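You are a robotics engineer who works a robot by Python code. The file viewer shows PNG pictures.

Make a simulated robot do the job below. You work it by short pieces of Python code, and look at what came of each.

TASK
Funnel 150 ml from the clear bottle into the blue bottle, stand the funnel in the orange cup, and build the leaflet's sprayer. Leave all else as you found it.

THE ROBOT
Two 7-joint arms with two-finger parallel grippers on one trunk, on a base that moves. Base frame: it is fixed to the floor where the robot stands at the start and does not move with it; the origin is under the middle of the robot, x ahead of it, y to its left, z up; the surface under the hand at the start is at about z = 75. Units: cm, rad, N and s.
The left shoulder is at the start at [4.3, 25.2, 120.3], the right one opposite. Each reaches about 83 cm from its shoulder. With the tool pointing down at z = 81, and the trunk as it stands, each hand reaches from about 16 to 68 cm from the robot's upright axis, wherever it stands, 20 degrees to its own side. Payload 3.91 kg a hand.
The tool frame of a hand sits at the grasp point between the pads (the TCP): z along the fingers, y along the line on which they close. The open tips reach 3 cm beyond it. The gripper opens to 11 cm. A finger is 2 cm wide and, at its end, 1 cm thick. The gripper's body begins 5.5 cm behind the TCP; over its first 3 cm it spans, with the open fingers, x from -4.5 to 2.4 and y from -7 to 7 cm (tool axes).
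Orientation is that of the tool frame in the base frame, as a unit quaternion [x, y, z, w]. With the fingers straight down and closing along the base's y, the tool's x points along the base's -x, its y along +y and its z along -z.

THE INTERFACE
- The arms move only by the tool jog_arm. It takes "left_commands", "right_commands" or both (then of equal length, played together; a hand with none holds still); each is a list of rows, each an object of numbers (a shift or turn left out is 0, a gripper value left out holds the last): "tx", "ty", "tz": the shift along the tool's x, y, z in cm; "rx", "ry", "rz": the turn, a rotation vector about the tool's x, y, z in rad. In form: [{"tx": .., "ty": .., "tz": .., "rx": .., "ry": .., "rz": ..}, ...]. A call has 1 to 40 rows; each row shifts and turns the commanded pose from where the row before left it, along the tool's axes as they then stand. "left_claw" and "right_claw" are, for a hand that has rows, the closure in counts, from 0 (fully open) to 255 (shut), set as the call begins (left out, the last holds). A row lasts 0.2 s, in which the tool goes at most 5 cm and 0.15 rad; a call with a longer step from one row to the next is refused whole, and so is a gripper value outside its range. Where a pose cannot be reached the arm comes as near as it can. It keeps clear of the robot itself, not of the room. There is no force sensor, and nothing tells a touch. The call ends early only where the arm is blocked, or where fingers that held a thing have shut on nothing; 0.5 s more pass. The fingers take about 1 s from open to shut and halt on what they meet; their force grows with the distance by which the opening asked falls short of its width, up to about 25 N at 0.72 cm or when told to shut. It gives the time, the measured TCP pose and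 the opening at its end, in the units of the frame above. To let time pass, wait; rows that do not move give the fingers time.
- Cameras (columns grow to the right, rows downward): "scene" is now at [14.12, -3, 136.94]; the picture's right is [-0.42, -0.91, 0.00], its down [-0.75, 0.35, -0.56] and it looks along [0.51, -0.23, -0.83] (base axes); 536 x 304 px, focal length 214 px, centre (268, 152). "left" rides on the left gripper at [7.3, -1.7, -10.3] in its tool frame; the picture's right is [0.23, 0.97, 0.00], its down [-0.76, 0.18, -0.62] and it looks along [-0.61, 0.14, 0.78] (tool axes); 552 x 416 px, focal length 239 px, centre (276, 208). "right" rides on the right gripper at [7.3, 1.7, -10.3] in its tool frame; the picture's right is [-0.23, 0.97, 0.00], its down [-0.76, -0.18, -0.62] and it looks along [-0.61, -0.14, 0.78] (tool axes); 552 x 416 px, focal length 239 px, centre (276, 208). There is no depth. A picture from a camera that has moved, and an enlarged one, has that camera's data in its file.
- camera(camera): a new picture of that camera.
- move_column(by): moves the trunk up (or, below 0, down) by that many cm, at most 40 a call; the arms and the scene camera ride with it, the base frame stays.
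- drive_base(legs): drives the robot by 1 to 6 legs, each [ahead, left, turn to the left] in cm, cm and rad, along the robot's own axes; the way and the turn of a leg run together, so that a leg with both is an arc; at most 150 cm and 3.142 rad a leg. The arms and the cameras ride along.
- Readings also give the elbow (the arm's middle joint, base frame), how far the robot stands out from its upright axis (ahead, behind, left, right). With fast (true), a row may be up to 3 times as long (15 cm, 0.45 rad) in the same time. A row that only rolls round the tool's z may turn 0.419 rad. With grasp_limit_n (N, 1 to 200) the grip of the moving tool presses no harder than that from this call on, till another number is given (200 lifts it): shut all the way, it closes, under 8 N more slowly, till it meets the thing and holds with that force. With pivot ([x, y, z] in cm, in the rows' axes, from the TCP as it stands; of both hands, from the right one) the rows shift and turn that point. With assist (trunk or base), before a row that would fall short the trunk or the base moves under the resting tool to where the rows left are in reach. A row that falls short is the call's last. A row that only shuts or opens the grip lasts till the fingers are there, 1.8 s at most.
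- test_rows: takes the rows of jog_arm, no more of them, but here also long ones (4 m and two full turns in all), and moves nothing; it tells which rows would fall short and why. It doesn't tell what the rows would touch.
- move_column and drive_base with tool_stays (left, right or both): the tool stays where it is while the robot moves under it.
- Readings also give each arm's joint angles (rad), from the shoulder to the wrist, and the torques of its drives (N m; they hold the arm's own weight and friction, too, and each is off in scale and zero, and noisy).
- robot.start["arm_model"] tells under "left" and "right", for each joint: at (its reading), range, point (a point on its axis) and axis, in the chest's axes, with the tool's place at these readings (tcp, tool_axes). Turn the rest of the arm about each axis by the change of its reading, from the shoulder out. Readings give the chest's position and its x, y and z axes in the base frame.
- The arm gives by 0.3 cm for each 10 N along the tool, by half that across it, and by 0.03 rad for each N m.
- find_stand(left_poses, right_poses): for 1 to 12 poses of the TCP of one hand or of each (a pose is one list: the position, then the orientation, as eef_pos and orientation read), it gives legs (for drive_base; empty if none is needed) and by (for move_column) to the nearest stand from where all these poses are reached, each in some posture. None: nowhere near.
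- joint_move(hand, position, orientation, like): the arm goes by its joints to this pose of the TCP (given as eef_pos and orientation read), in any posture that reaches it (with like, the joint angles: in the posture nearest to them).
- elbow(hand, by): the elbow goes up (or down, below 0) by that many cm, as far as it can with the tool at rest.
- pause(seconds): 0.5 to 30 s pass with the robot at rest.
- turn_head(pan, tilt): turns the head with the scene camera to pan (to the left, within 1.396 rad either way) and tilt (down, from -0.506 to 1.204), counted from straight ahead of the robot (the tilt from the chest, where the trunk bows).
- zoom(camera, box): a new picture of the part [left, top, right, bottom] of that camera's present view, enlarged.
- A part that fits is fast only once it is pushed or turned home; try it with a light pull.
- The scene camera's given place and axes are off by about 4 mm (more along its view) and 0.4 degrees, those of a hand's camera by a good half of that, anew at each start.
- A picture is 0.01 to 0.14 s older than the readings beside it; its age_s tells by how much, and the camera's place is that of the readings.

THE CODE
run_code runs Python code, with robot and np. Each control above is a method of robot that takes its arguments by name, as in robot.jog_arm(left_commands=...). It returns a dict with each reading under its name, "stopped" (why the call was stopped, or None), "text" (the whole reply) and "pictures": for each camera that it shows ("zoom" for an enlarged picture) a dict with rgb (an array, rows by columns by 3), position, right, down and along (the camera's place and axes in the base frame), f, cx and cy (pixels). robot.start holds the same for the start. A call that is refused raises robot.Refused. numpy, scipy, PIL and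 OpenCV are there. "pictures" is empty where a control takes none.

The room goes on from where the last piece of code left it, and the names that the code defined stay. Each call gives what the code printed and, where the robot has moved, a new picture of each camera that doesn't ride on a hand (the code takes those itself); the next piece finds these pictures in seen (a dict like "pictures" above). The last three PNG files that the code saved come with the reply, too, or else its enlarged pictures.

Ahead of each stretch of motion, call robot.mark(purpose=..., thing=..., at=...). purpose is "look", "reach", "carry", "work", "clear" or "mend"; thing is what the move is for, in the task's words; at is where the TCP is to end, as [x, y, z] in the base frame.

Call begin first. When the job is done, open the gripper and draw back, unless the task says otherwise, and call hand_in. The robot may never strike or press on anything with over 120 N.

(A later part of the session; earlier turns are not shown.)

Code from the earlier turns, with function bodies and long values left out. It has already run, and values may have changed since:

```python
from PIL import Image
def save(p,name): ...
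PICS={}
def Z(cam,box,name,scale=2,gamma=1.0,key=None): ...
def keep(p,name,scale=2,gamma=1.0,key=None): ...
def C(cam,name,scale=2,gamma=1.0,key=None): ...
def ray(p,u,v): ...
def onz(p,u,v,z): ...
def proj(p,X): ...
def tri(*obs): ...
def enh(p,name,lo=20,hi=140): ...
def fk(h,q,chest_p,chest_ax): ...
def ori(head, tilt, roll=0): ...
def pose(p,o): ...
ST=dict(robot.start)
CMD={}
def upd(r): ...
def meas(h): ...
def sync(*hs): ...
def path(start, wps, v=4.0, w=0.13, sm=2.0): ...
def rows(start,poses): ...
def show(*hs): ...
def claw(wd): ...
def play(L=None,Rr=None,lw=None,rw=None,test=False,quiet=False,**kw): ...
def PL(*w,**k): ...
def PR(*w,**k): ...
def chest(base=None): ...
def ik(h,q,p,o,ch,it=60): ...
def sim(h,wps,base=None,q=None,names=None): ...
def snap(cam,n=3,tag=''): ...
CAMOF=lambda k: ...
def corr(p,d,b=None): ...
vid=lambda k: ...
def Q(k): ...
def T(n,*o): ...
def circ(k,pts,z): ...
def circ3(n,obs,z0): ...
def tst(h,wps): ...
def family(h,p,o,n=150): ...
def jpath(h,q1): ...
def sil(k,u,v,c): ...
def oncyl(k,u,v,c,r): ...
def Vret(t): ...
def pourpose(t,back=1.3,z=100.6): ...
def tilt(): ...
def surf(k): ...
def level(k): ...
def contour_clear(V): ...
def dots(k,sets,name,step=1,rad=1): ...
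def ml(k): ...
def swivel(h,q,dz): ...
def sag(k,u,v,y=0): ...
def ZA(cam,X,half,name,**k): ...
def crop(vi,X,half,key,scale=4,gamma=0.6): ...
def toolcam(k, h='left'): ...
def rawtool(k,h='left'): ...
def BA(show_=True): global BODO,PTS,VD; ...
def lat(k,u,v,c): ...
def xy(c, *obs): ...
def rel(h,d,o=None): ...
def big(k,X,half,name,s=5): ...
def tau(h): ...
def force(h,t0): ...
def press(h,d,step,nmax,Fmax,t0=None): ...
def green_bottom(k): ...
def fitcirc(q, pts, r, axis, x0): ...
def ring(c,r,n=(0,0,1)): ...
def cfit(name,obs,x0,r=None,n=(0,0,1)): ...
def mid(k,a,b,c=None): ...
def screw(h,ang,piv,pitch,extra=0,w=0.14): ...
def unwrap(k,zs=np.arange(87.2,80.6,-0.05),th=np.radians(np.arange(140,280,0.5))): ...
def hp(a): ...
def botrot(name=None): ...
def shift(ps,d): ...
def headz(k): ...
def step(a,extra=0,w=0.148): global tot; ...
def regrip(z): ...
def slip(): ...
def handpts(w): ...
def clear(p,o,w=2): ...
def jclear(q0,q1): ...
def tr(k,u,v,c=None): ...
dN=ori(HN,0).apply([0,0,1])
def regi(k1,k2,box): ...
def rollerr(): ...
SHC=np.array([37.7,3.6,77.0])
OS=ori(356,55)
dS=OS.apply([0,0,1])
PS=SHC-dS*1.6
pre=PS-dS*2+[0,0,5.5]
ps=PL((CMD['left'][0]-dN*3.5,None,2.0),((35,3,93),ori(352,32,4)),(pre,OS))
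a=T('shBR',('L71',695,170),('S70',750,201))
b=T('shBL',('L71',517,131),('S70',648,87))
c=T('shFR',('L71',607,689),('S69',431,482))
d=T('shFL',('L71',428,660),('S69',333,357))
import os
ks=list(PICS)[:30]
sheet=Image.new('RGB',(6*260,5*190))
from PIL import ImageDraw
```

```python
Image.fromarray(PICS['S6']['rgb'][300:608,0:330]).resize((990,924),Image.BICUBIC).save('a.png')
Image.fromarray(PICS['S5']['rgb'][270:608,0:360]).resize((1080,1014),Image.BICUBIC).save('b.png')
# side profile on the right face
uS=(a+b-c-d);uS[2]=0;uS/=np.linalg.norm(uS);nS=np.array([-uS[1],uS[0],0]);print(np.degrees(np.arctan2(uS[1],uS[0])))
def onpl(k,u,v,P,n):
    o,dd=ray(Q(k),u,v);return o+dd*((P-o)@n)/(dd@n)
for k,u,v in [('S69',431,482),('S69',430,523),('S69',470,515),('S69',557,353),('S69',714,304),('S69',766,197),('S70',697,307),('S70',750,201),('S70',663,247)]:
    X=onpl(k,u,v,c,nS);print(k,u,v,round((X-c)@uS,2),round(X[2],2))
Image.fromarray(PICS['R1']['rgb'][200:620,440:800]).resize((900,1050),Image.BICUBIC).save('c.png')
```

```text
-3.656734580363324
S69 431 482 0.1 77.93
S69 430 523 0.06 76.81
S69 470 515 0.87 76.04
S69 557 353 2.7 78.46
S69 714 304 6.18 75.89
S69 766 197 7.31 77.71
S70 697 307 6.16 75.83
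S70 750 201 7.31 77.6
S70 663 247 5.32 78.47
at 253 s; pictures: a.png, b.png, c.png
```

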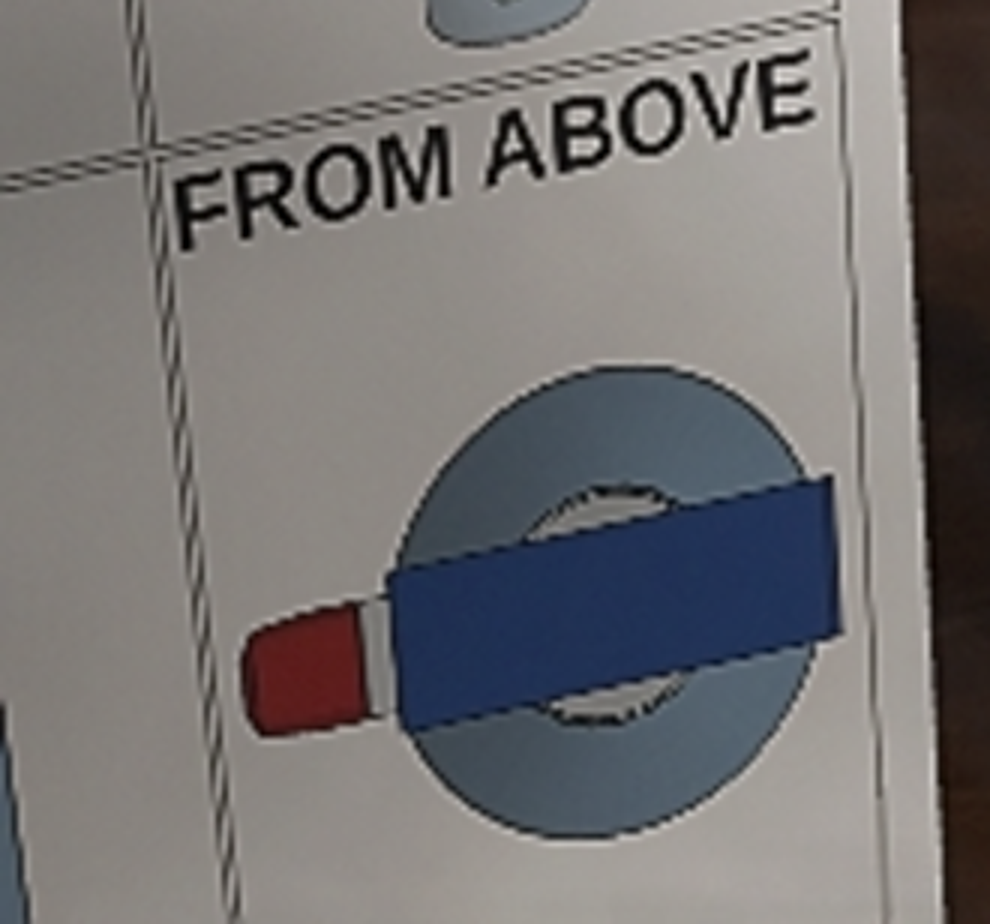

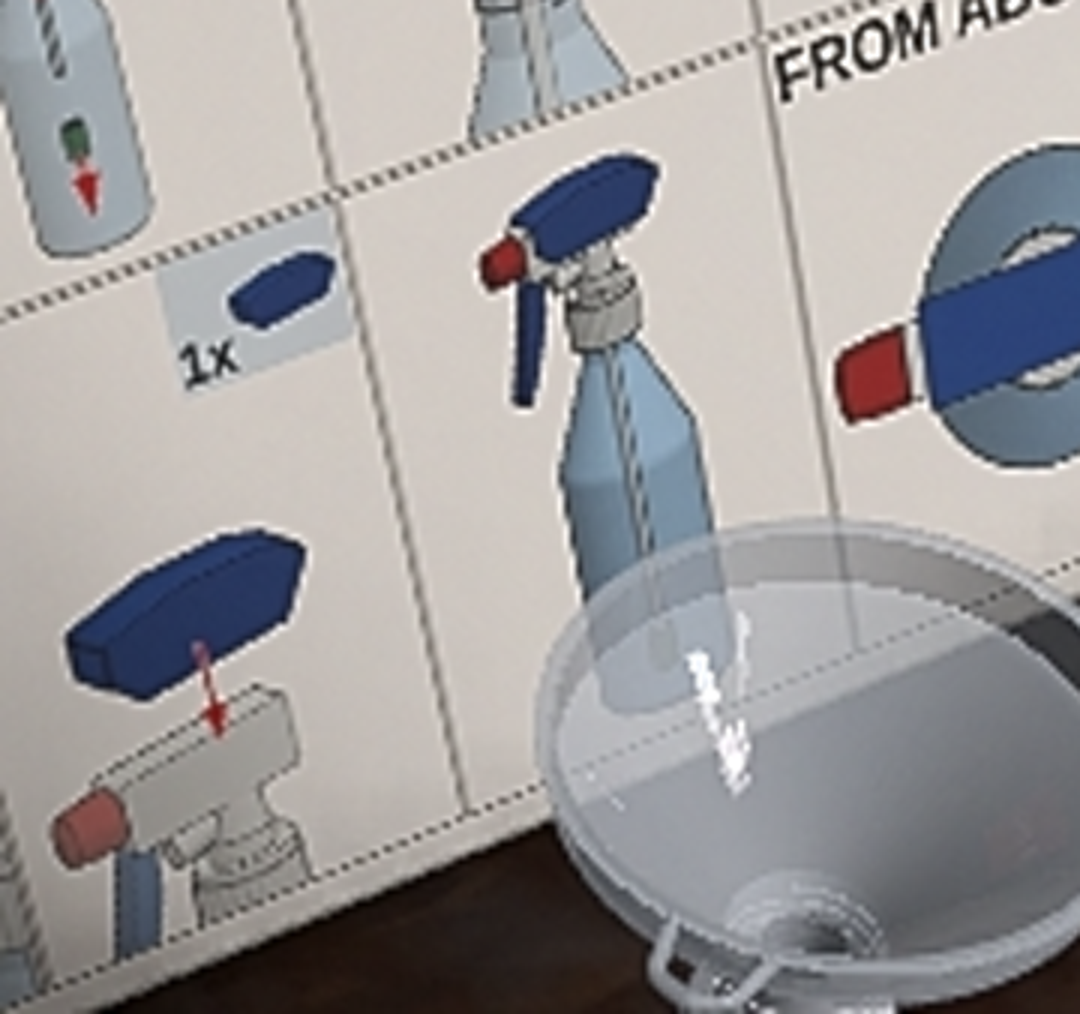

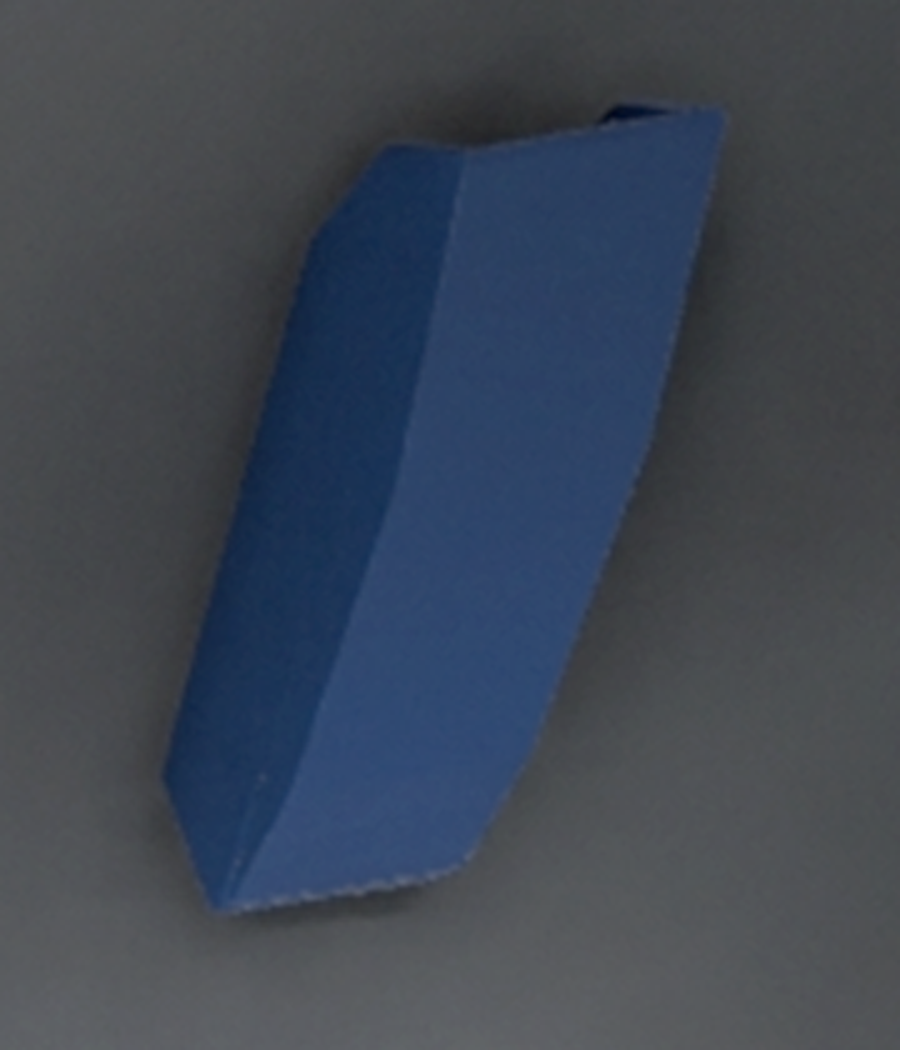

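```python
OS=ori(356.3,55);dS=OS.apply([0,0,1]);SHF=(c+d)/2
PS=SHF+uS*2.15;PS[2]=79.25
print(PS,clear(PS,OS,4.5))
robot.mark(purpose='reach',thing='shroud',at=list(PS))
play(L=PL((PS,OS,2.0)),quiet=True)
play(L=[rel('left',[0,0,0])],lw=0)
Z('left',[166,70,386,290],'a.png',key='L72',gamma=0.6);ZA('scene',SHC,30,'b.png',key='S73',gamma=0.6)
```

```text
[36.267  3.591 79.25 ] [5.736 5.631 4.376]
t 255.4 rows 1
left [36.16  3.67 79.11] err [-0.107  0.079 -0.14 ] rot [ 0.002  0.001 -0.   ] grip 2.46 elbow [10.65, 24.16, 113.32]
  q [1.627, 0.97, -2.114, 2.002, 0.267, -0.757, -1.66] tau [13.57, 4.25, 4.56, 3.03, -0.41, -0.06, -0.19]
at 255 s; pictures: scene, a.png, b.png
```

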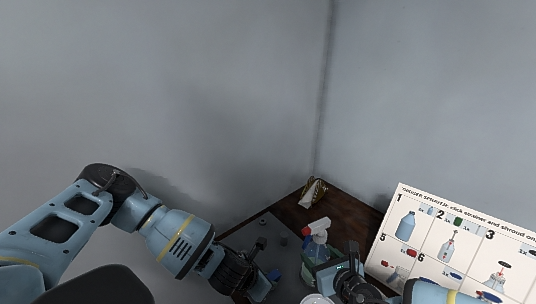

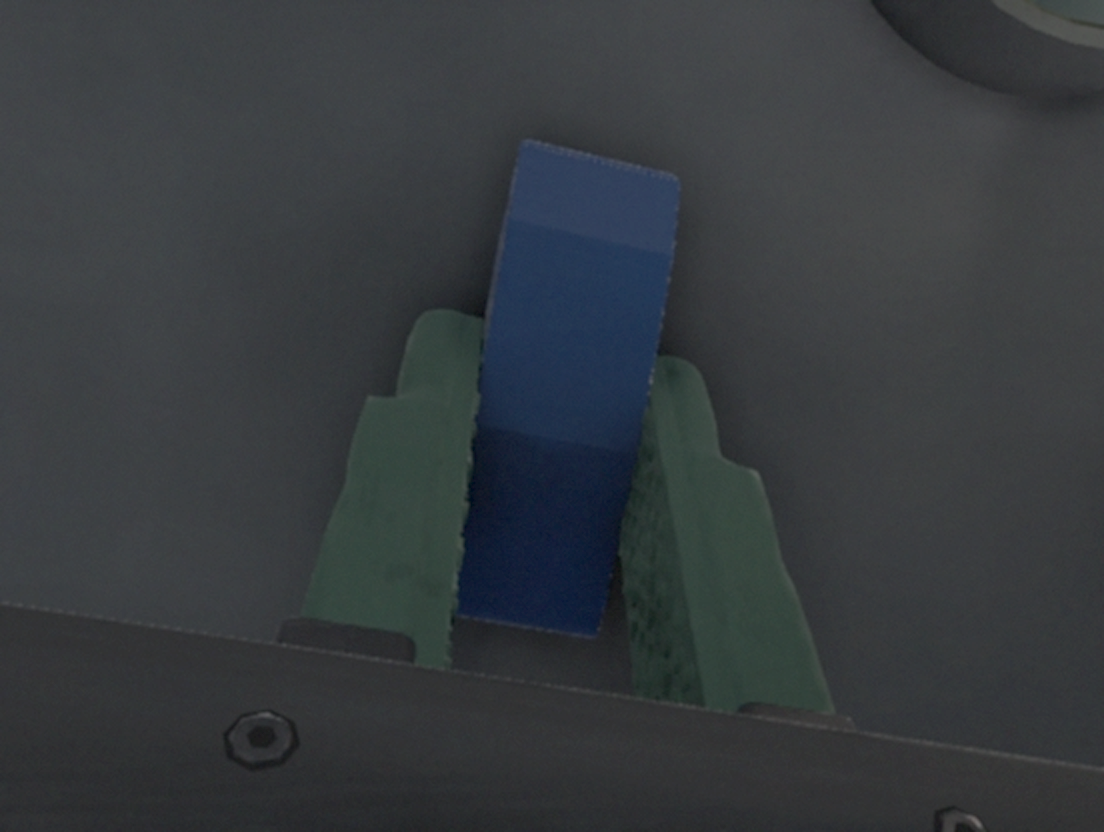

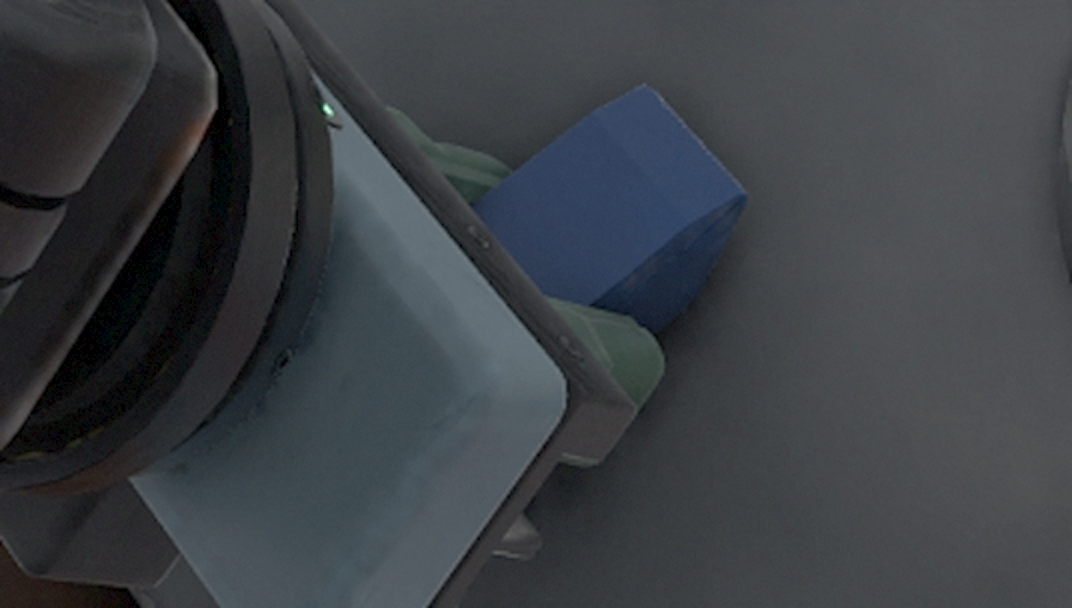

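```python
tc=toolcam('L72')
def ony(tc,u,v,y):
    o,dd=ray(tc,u,v);return o+dd*(y-o[1])/dd[1]
pm,om=meas('left')
SHT={}
for n,(u,v,z) in dict(BL=(523,140,77.7),BR=(681,176,77.7),FR=(598,637,78.0),M1R=(639,450,78.4)).items():
    X=onz(Q('L72'),u,v,z);SHT[n]=om.inv().apply(X-pm);print(n,X,SHT[n],(X-pm)@uS,(X-pm)@nS)
OT=ori(343,55)
w=[(PS+[0,0,3],OS,2.5),((36.5,3.3,99),ori(346,55)),((39.8,0.3,104),OT)]
ps=PL(*w);print(np.array([clear(p,o,2.5) for p,o in ps]).round(1).T)
robot.mark(purpose='carry',thing='shroud',at=[47.3,-3.7,100.9])
play(L=ps)
Z('left',[146,20,406,290],'a.png',key='L73',gamma=0.7);ZA('scene',np.array([46,-3,99]),40,'b.png',key='S74',gamma=0.7);ZA('left',np.array([47,-3.7,99.5]),75,'c.png',key='L74',gamma=0.8)
```

```text
BL [41.357  4.572 77.7  ] [ 3.395 -1.233  4.094] 5.128841034917946 1.2315071846382764
BR [41.21   2.059 77.7  ] [3.41  1.284 4.1  ] 5.1425787402569485 -1.2855248685266405
FR [33.907  2.562 78.   ] [-2.419  1.252 -0.339] -2.178190399611997 -1.249034927009122
M1R [36.875  2.361 78.4  ] [0.249 1.261 1.038] 0.7973990702084187 -1.2603994215857852
[[ 6.1  7.2  6.7  5.6  5.7  7.1  8.1  6.6  4.9  4.5]
 [ 5.6  5.7  6.7  8.   8.1  9.5 11.4 13.2 14.5 15. ]
 [ 4.4  4.4  4.4  4.6  5.6  5.6  5.   3.5  2.6  2.7]]
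t 257.8 rows 10
left [ 39.6    0.44 103.81] err [-0.2   0.14 -0.19] rot [-0.002  0.001 -0.005] grip 2.46 elbow [8.43, 25.37, 125.66]
  q [2.248, 1.07, -2.011, 2.231, 1.185, -0.894, -2.337] tau [14.16, -0.53, 6.2, -0.02, -0.4, 0.23, -0.15]
at 258 s; pictures: scene, a.png, b.png, c.png
```

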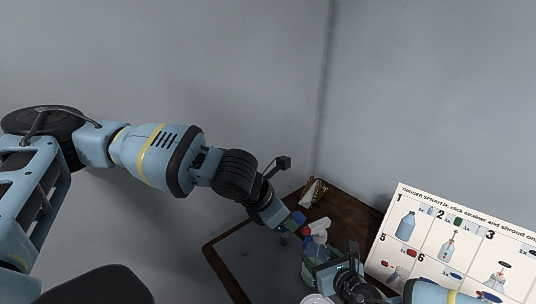

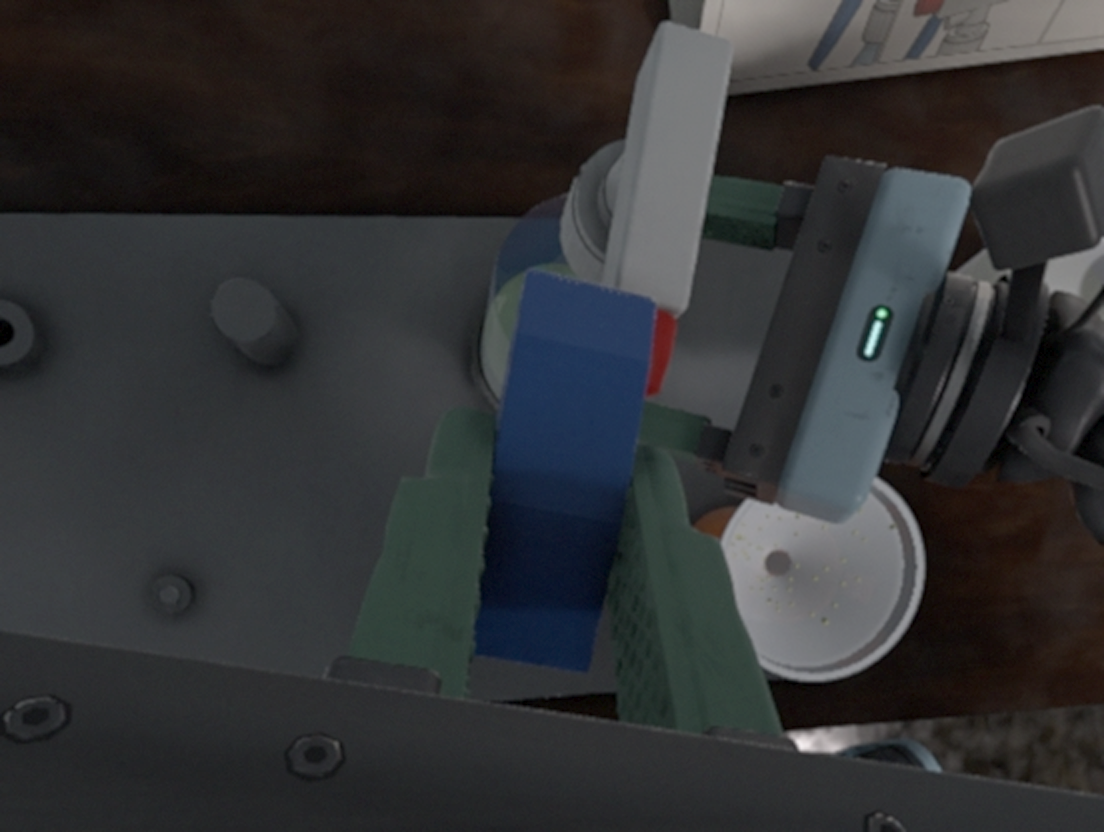

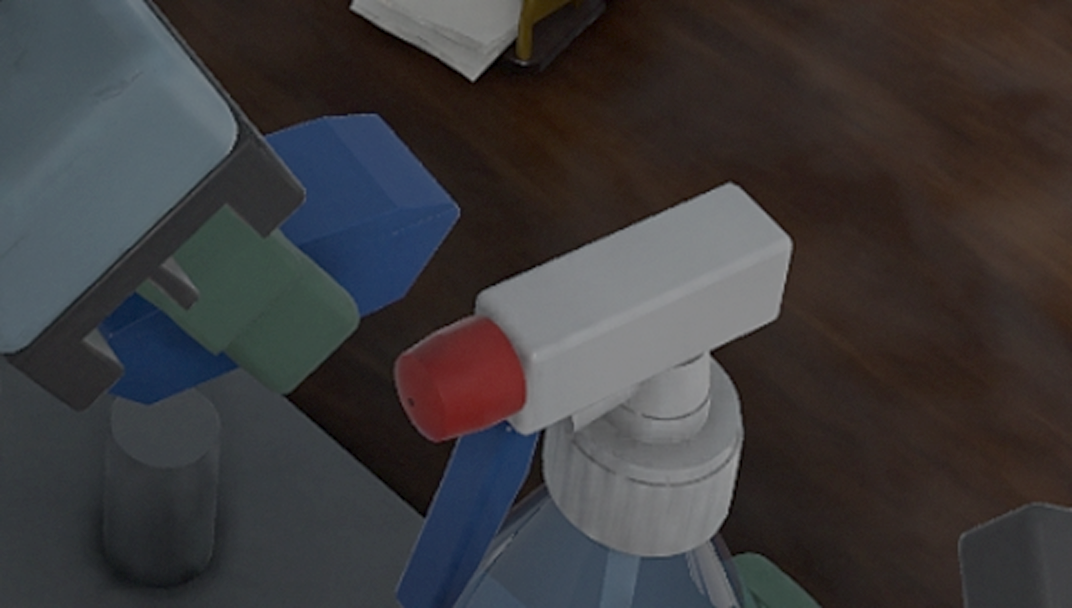

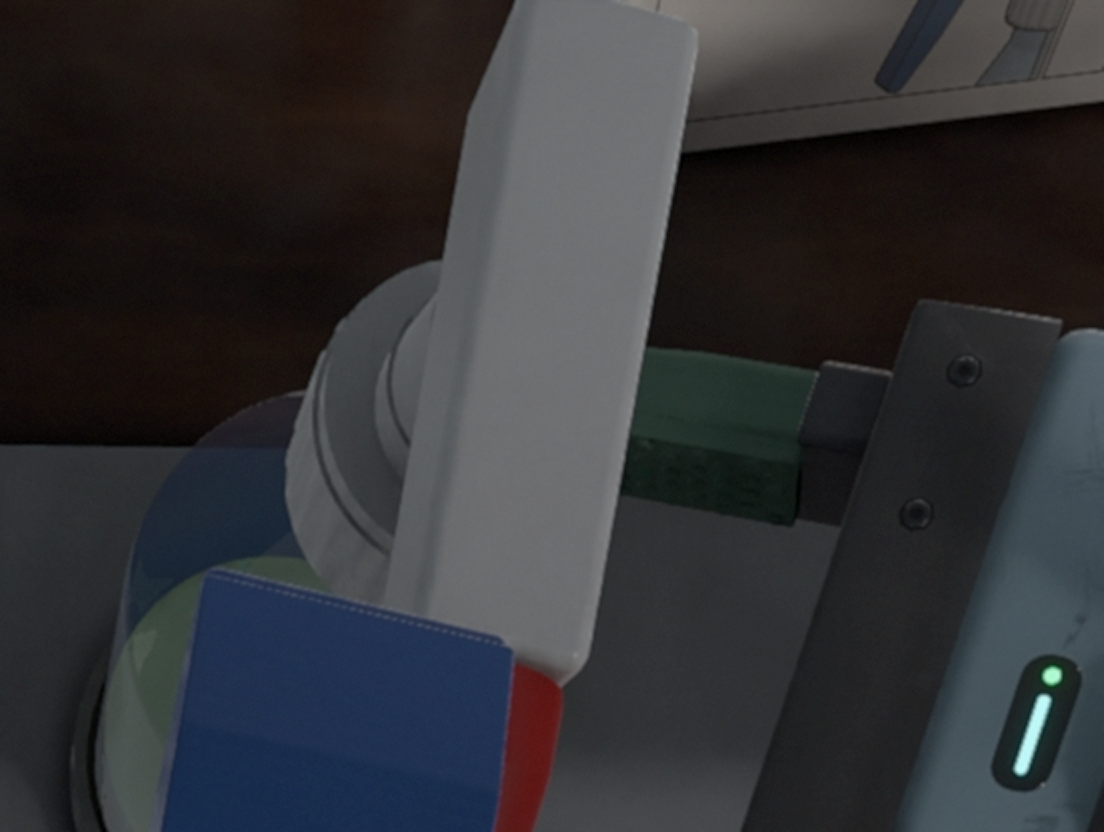

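```python
hBR=T('hBR',('L74',698,31),('S74',795,238))
hBL=T('hBL',('L73',662,19),('S74',734,179))
hFR=T('hFR',('L74',586,676),('S74',535,360))
sBR=T('sBR',('L74',515,644),('S74',460,210))
sBL=T('sBL',('L74',207,569),('S74',376,113))
pm,om=meas('left')
print('pred',{k:(pm+om.apply(v)).round(2) for k,v in SHT.items()})
# edge directions
for k,p1,p2,z in [('L74',(692,70),(591,650),99.45),('L74',(468,122),(388,590),97.3),('S74',(483,290),(727,183),99.45),('S74',(530,433),(774,319),97.3)]:
    A=onz(Q(k),*p1,z);B=onz(Q(k),*p2,z);dd=B-A;print(k,A,B,np.degrees(np.arctan(dd[1]/dd[0])))
print(np.degrees(np.arctan2(*om.apply([0,1,0])[[1,0]]))+90, om.apply([0,1,0]))
nN=np.array([-dN[1],dN[0],0])
for u,v in [(460,210),(404,297),(149,404),(111,392)]:
    X=onpl('S74',u,v,sBR,nN);print(X,(X-pm)@dN,X[2]-pm[2])
for u,v in [(795,238),(535,360),(528,436),(778,318)]:
    X=onpl('S74',u,v,(hBR+hFR)/2,nN);print(X,(X-pm)@dN,X[2]-pm[2])
```

```text
hBR [50.544 -5.565 99.389] [0.06, 0.06]
hBL [51.088 -3.923 99.364] [0.01, 0.01]
hFR [44.633 -3.857 99.387] [0.06, 0.06]
sBR [ 44.178  -2.252 102.274] [0.02, 0.02]
sBL [ 44.864   0.194 102.425] [0.0, 0.0]
pred {'BL': array([ 44.86,   0.09, 102.4 ]), 'BR': array([ 44.13,  -2.32, 102.41]), 'FR': array([ 37.15,  -0.11, 102.7 ]), 'M1R': array([ 39.99,  -1.  , 103.1 ])}
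L74 [50.096 -5.412 99.45 ] [44.809 -3.873 99.45 ] -16.23280771387136
L74 [50.899 -3.849 97.3  ] [46.17  -2.457 97.3  ] -16.397864083626196
S74 [45.276 -2.269 99.45 ] [50.832 -3.925 99.45 ] -16.600592469921175
S74 [44.883 -3.875 97.3  ] [50.467 -5.537 97.3  ] -16.575644456569467
-17.278444444376177 [-0.297 -0.955  0.002]
[ 44.202  -2.259 102.274] 5.187453210833707 -1.5355343391114218
[ 43.193  -1.952 100.609] 4.133605180083199 -3.2008849513044595
[ 38.111  -0.408 100.663] -1.1783150908869398 -3.1469650295941562
[ 37.369  -0.183 101.374] -1.953888669692434 -2.435812785562689
[50.532 -5.605 99.481] 12.216989554626615 -4.32924422779864
[44.745 -3.847 99.322] 6.168716298338782 -4.488333198005492
[44.83  -3.873 97.262] 6.258203062965279 -6.5482092670969365
[50.501 -5.596 97.349] 12.184942020519514 -6.461198920441447
at 258 s; pictures: none, as the robot has not moved
```

```python
OT=ori(-16.3,55);dH=ori(-16.4,0).apply([0,0,1]);nH=np.array([-dH[1],dH[0],0])
HB=(hBR+hBL)/2;tg=HB+dH*(1.62-5.16)-nH*0.03;tg[2]=103.1
PT=CMD['left'][0]+(tg-pm)-np.array([0.05,-0.03,0.08]);print(tg,PT)
play(L=PL((PT+[0,0,0.6]-dH*1.5,OT,3),(PT,OT,1.5)))
Z('left',[166,70,386,290],'a.png',key='L75',gamma=0.7);ZA('scene',np.array([48,-4,100]),32,'b.png',key='S75',gamma=0.7);C('right','c.png',key='R75')
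```

```text
[ 47.411  -3.773 103.1  ] [ 47.561  -3.883 103.21 ]
t 259.2 rows 6
left [ 47.62  -3.94 103.19] err [ 0.059 -0.057 -0.02 ] rot [-0.001 -0.001 -0.008] grip 2.46 elbow [16.94, 20.68, 126.55]
  q [2.182, 0.782, -1.983, 1.958, 1.22, -0.841, -2.293] tau [17.41, 1.0, 6.53, -0.45, -0.41, 0.29, -0.18]
at 259 s; pictures: scene, a.png, b.png, c.png
```

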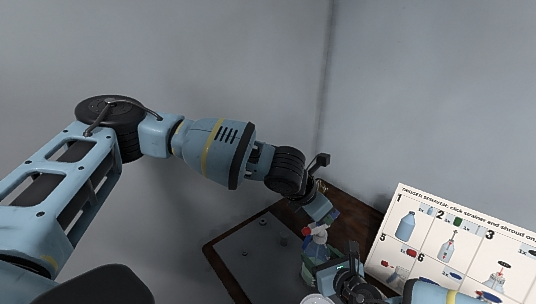

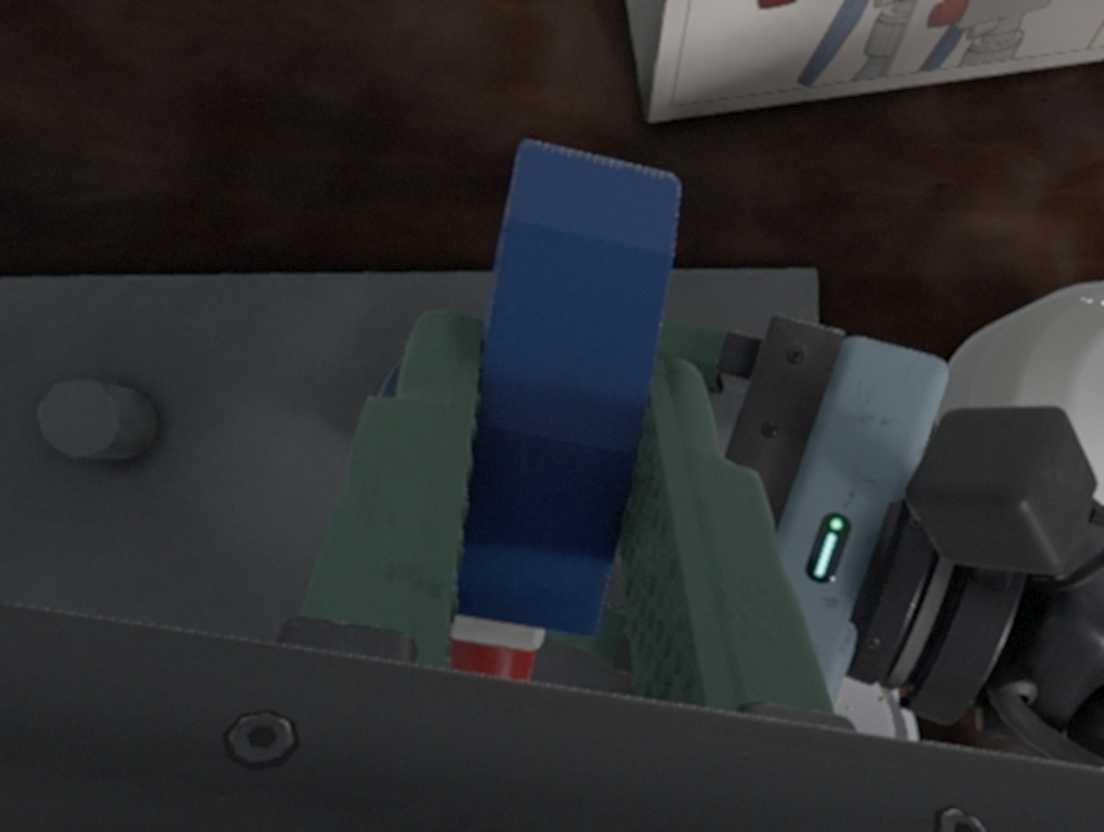

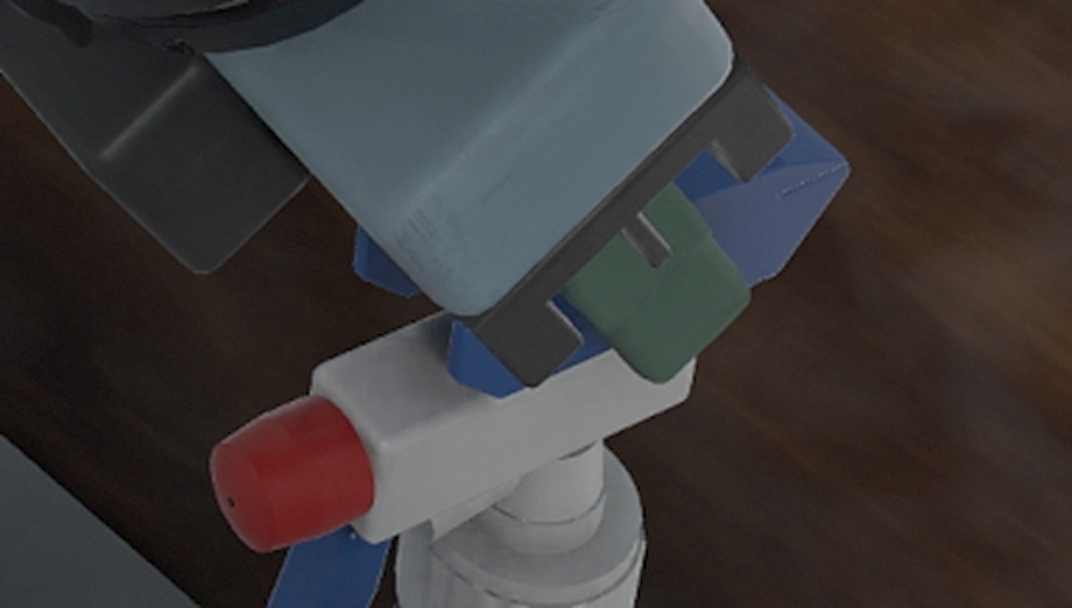

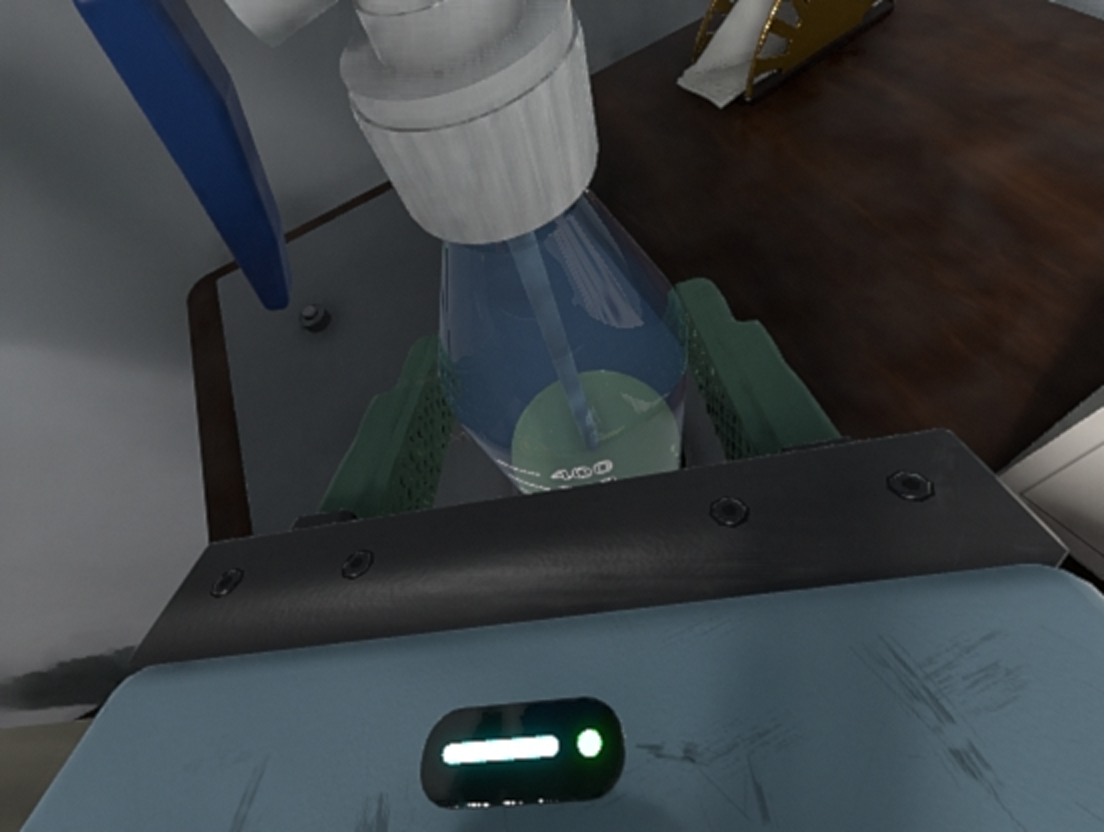

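```python
Z('left',[230,210,310,270],'a.png',key='L76',gamma=0.7)
pm,om=meas('left')
def rl(X): return ((X-pm)@dH).round(2),((X-pm)@nH).round(2),(X[2]-pm[2]).round(2)
print('head FR (L)',rl(onz(Q('L75'),542,652,99.4)),'edge',rl(onz(Q('L75'),545,634,99.35)),'expected',rl(hFR))
print('shroud FR (L)',rl(onz(Q('L75'),598,637,pm[2]-1.11)))
X=T('hFR',('L75',541,651),('S75',386,447));print(rl(X))
X=T('sBR',('L75',681,176),('S75',850,165));print(rl(X))
for u,v,dz in [(449,374,-2.4),(356,272,-2.4),(501,398,-3.2),(408,297,-3.2),(778,275,-3.2)]: print(rl(onz(Q('S75'),u,v,pm[2]+dz)))
for u,v in [(312,366),(386,447),(440,313)]: print(rl(onz(Q('S75'),u,v,99.42)))
```

```text
head FR (L) (np.float64(-3.0), np.float64(-0.86), np.float64(-3.79)) edge (np.float64(-2.67), np.float64(-0.87), np.float64(-3.84)) expected (np.float64(-2.89), np.float64(-0.76), np.float64(-3.8))
shroud FR (L) (np.float64(-2.11), np.float64(-1.26), np.float64(-1.11))
hFR [44.586 -3.912 99.607] [0.03, 0.03]
(np.float64(-2.92), np.float64(-0.83), np.float64(-3.58))
sBR [ 52.189  -6.609 101.825] [0.01, 0.01]
(np.float64(5.14), np.float64(-1.27), np.float64(-1.36))
(np.float64(-2.03), np.float64(-0.99), np.float64(-2.4))
(np.float64(-2.03), np.float64(1.18), np.float64(-2.4))
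(np.float64(-1.1), np.float64(-1.16), np.float64(-3.2))
(np.float64(-1.11), np.float64(1.0), np.float64(-3.2))
(np.float64(4.12), np.float64(-1.22), np.float64(-3.2))
(np.float64(-2.83), np.float64(0.99), np.float64(-3.77))
(np.float64(-2.78), np.float64(-0.73), np.float64(-3.77))
(np.float64(-0.49), np.float64(0.93), np.float64(-3.77))
at 259 s; pictures: a.png
```

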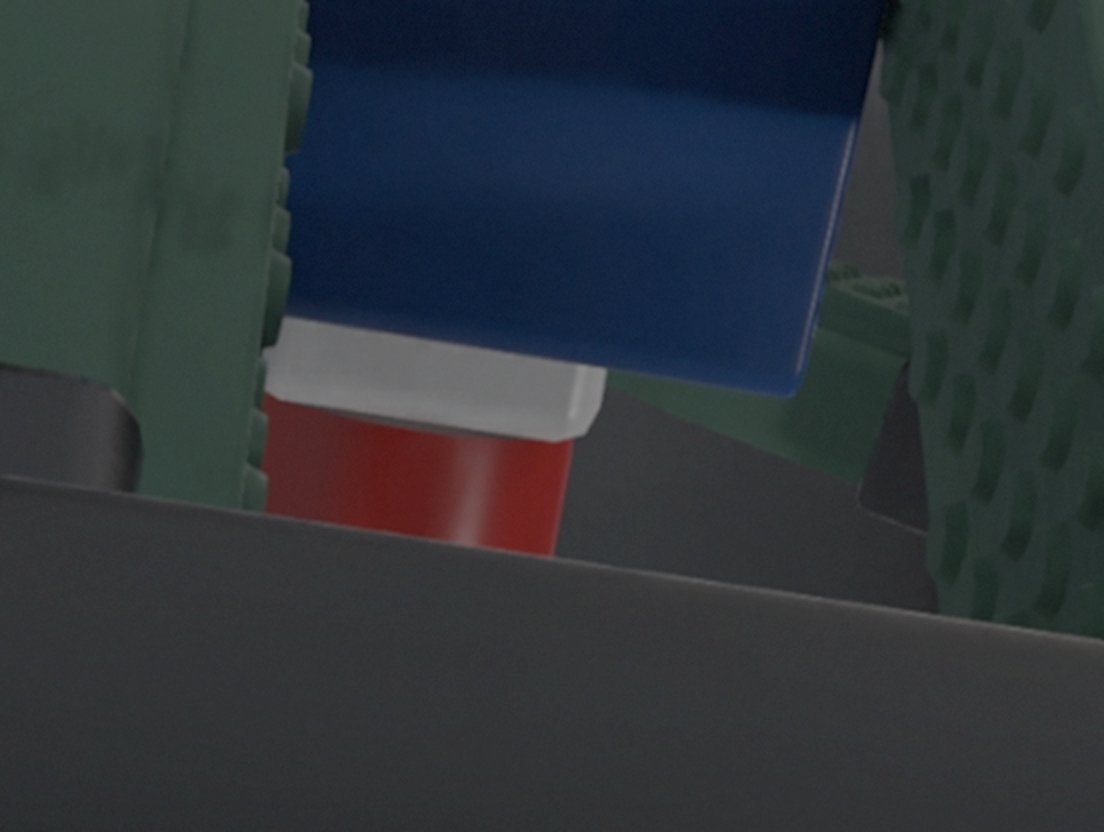

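```python
robot.mark(purpose='carry',thing='shroud',at=list(CMD['left'][0]-dH*0.32+[0,0,-2.5]))
dd=-dH*0.34+nH*0.06
play(L=[rel('left',dd*0.7+[0,0,-0.1]),rel('left',dd+[0,0,-0.35])],quiet=True);t0=tau('left');print(meas('left')[0],t0)
Z('left',[230,210,310,270],'c.png',key='L77',gamma=0.7)
press('left',[0,0,-1],0.4,4,4,t0)
Z('left',[166,70,386,290],'a.png',key='L78',gamma=0.7);ZA('scene',np.array([48,-4,100]),32,'b.png',key='S78',gamma=0.7);show()
```

```text
[ 47.28  -3.64 102.75] [17.53  1.04  6.55 -0.61 -0.38  0.31 -0.25]
[ 47.2   -3.82 102.42] give 0.07 F [ 2.2 -0.5  0.7] 2.46
[ 47.28  -3.73 101.99] give 0.04 F [ 2.1 -1.   0.8] 2.46
[ 47.25  -3.63 101.63] give 0.08 F [ 3.3 -1.5  1.1] 2.46
[ 47.2   -3.66 101.28] give 0.13 F [ 1.5 -1.3  0.6] 2.46
left [ 47.2   -3.66 101.28] err [-0.052  0.069  0.02 ] rot [-0.003 -0.001 -0.007] grip 2.46 elbow [16.47, 21.2, 125.29]
  q [2.143, 0.792, -1.993, 1.97, 1.157, -0.822, -2.262] tau [16.98, 1.01, 5.95, -0.65, -0.17, -0.12, -0.26]
right [47.82 -5.82 87.82] err [-0.035  0.     0.038] rot [-0.001 -0.004  0.002] grip 7.03 elbow [38.79, -45.57, 114.7]
  q [1.78, 0.002, -2.238, 1.379, -0.405, -0.489, -0.906] tau [18.81, 0.61, 7.24, -1.59, -0.33, -0.79, 0.16]
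at 262 s; pictures: scene, c.png, a.png, b.png
```

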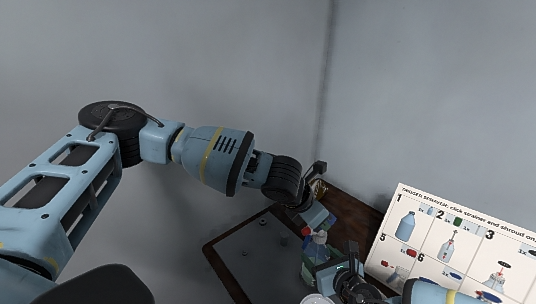

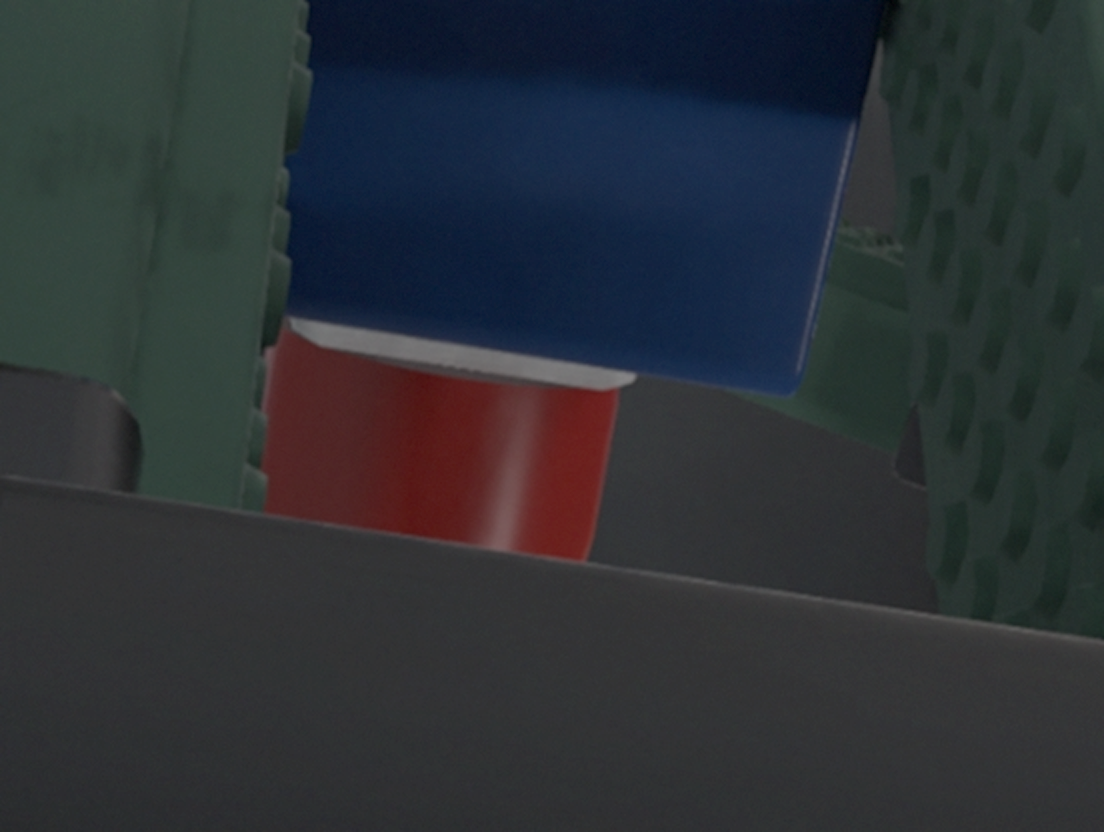

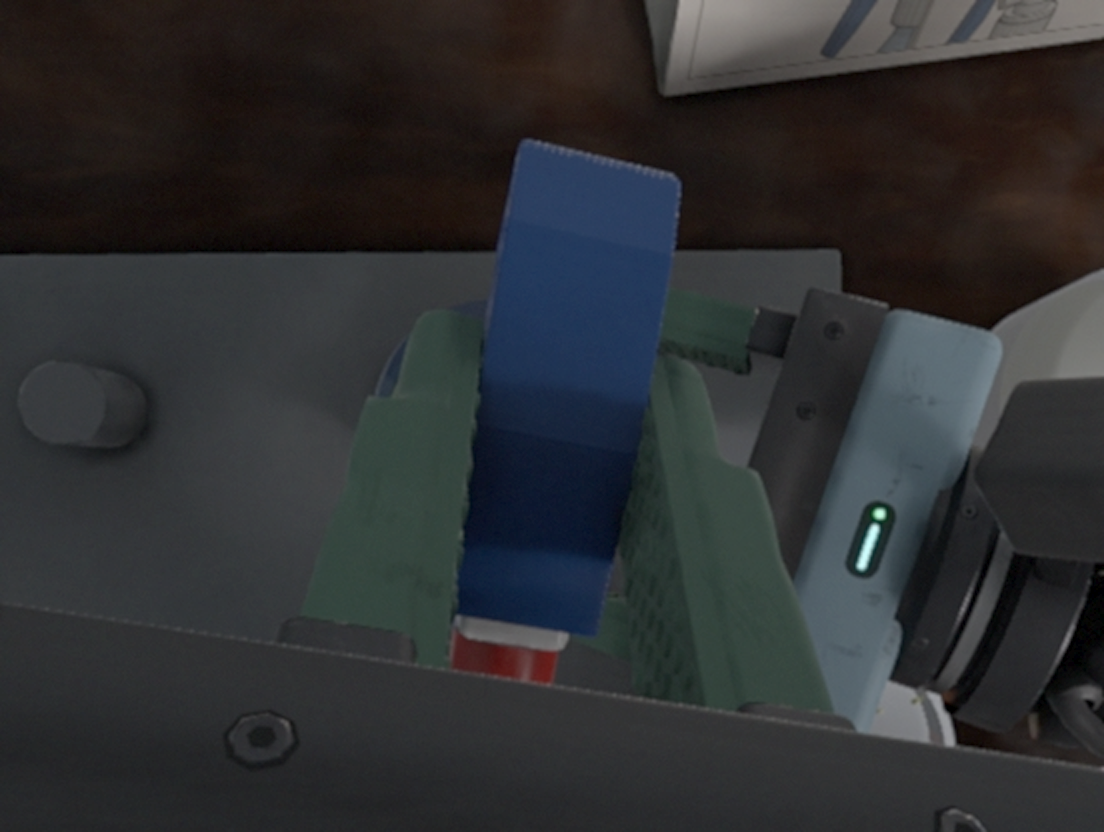

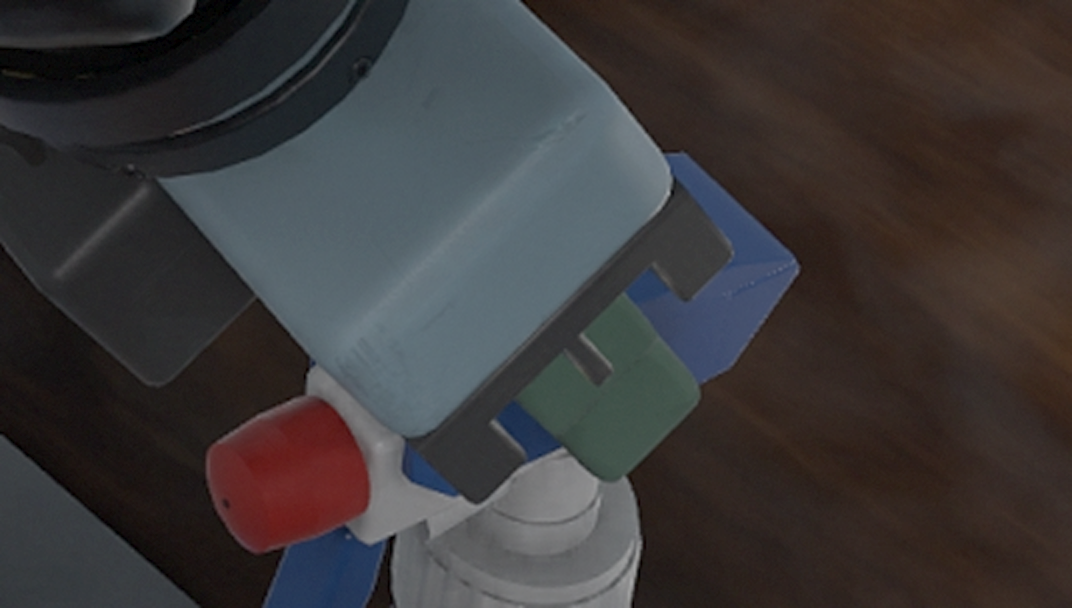

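```python
robot.mark(purpose='work',thing='shroud',at=list(CMD['left'][0]+[0,0,-0.8]))
def chk(tag,names=(None,None)):
    Z('left',[166,70,386,290],names[0],key='L79',gamma=0.7);ZA('scene',np.array([48,-4,100]),32,names[1],key='S79',gamma=0.7)
    n=regi('S78','S79',(195,420,330,560));s=regi('S78','S79',(740,230,815,360))
    print(tag,'z %.2f'%CMD['left'][0][2],meas('left')[0],'F',force('left',t0).round(1),'nozzle',n[:2].round(1),'tail-nozzle',(s-n)[:2].round(1),'in grip',regi('L78','L79',(500,125,700,260))[:2].round(1),regi('L78','L79',(572,590,612,645))[:2].round(1),ST['left_grip_width'])
play(L=[rel('left',dH*0.12+[0,0,-0.35])],quiet=True);chk(0)
for i in range(4):
    play(L=[rel('left',[0,0,-0.17])],quiet=True);chk(i+1,('a.png','b.png'))
    if force('left',t0)[2]>11: break
```

```text
0 z 100.91 [ 47.32  -3.85 100.92] F [ 1.3 -0.4  2.2] nozzle [ 5.6 -0.8] tail-nozzle [-0.7 12.9] in grip [-0.  0.] [0.1 0.1] 2.46
1 z 100.74 [ 47.31  -3.67 100.79] F [-0.1 -0.2  5. ] nozzle [19.1 -0.7] tail-nozzle [ 1.5 17.7] in grip [-0.  0.] [-0.3 -0.1] 2.46
2 z 100.57 [ 47.31  -3.68 100.79] F [ 0.8 -0.2  6.1] nozzle [ 2.9 -0.7] tail-nozzle [ 1.7 17.7] in grip [-0.  0.] [ 0.  -0.2] 2.46
3 z 100.40 [ 47.3   -3.69 100.79] F [ 0.1  0.5 10. ] nozzle [ 4.  -0.2] tail-nozzle [ 1.4 18.4] in grip [0. 0.] [-0.3  0. ] 2.46
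4 z 100.23 [ 47.29  -3.7  100.78] F [ 0.2  1.1 12.5] nozzle [4.6 0. ] tail-nozzle [ 1.2 18.2] in grip [-0.1  0.1] [-0.1  0.2] 2.46
at 265 s; pictures: scene, a.png, b.png
```

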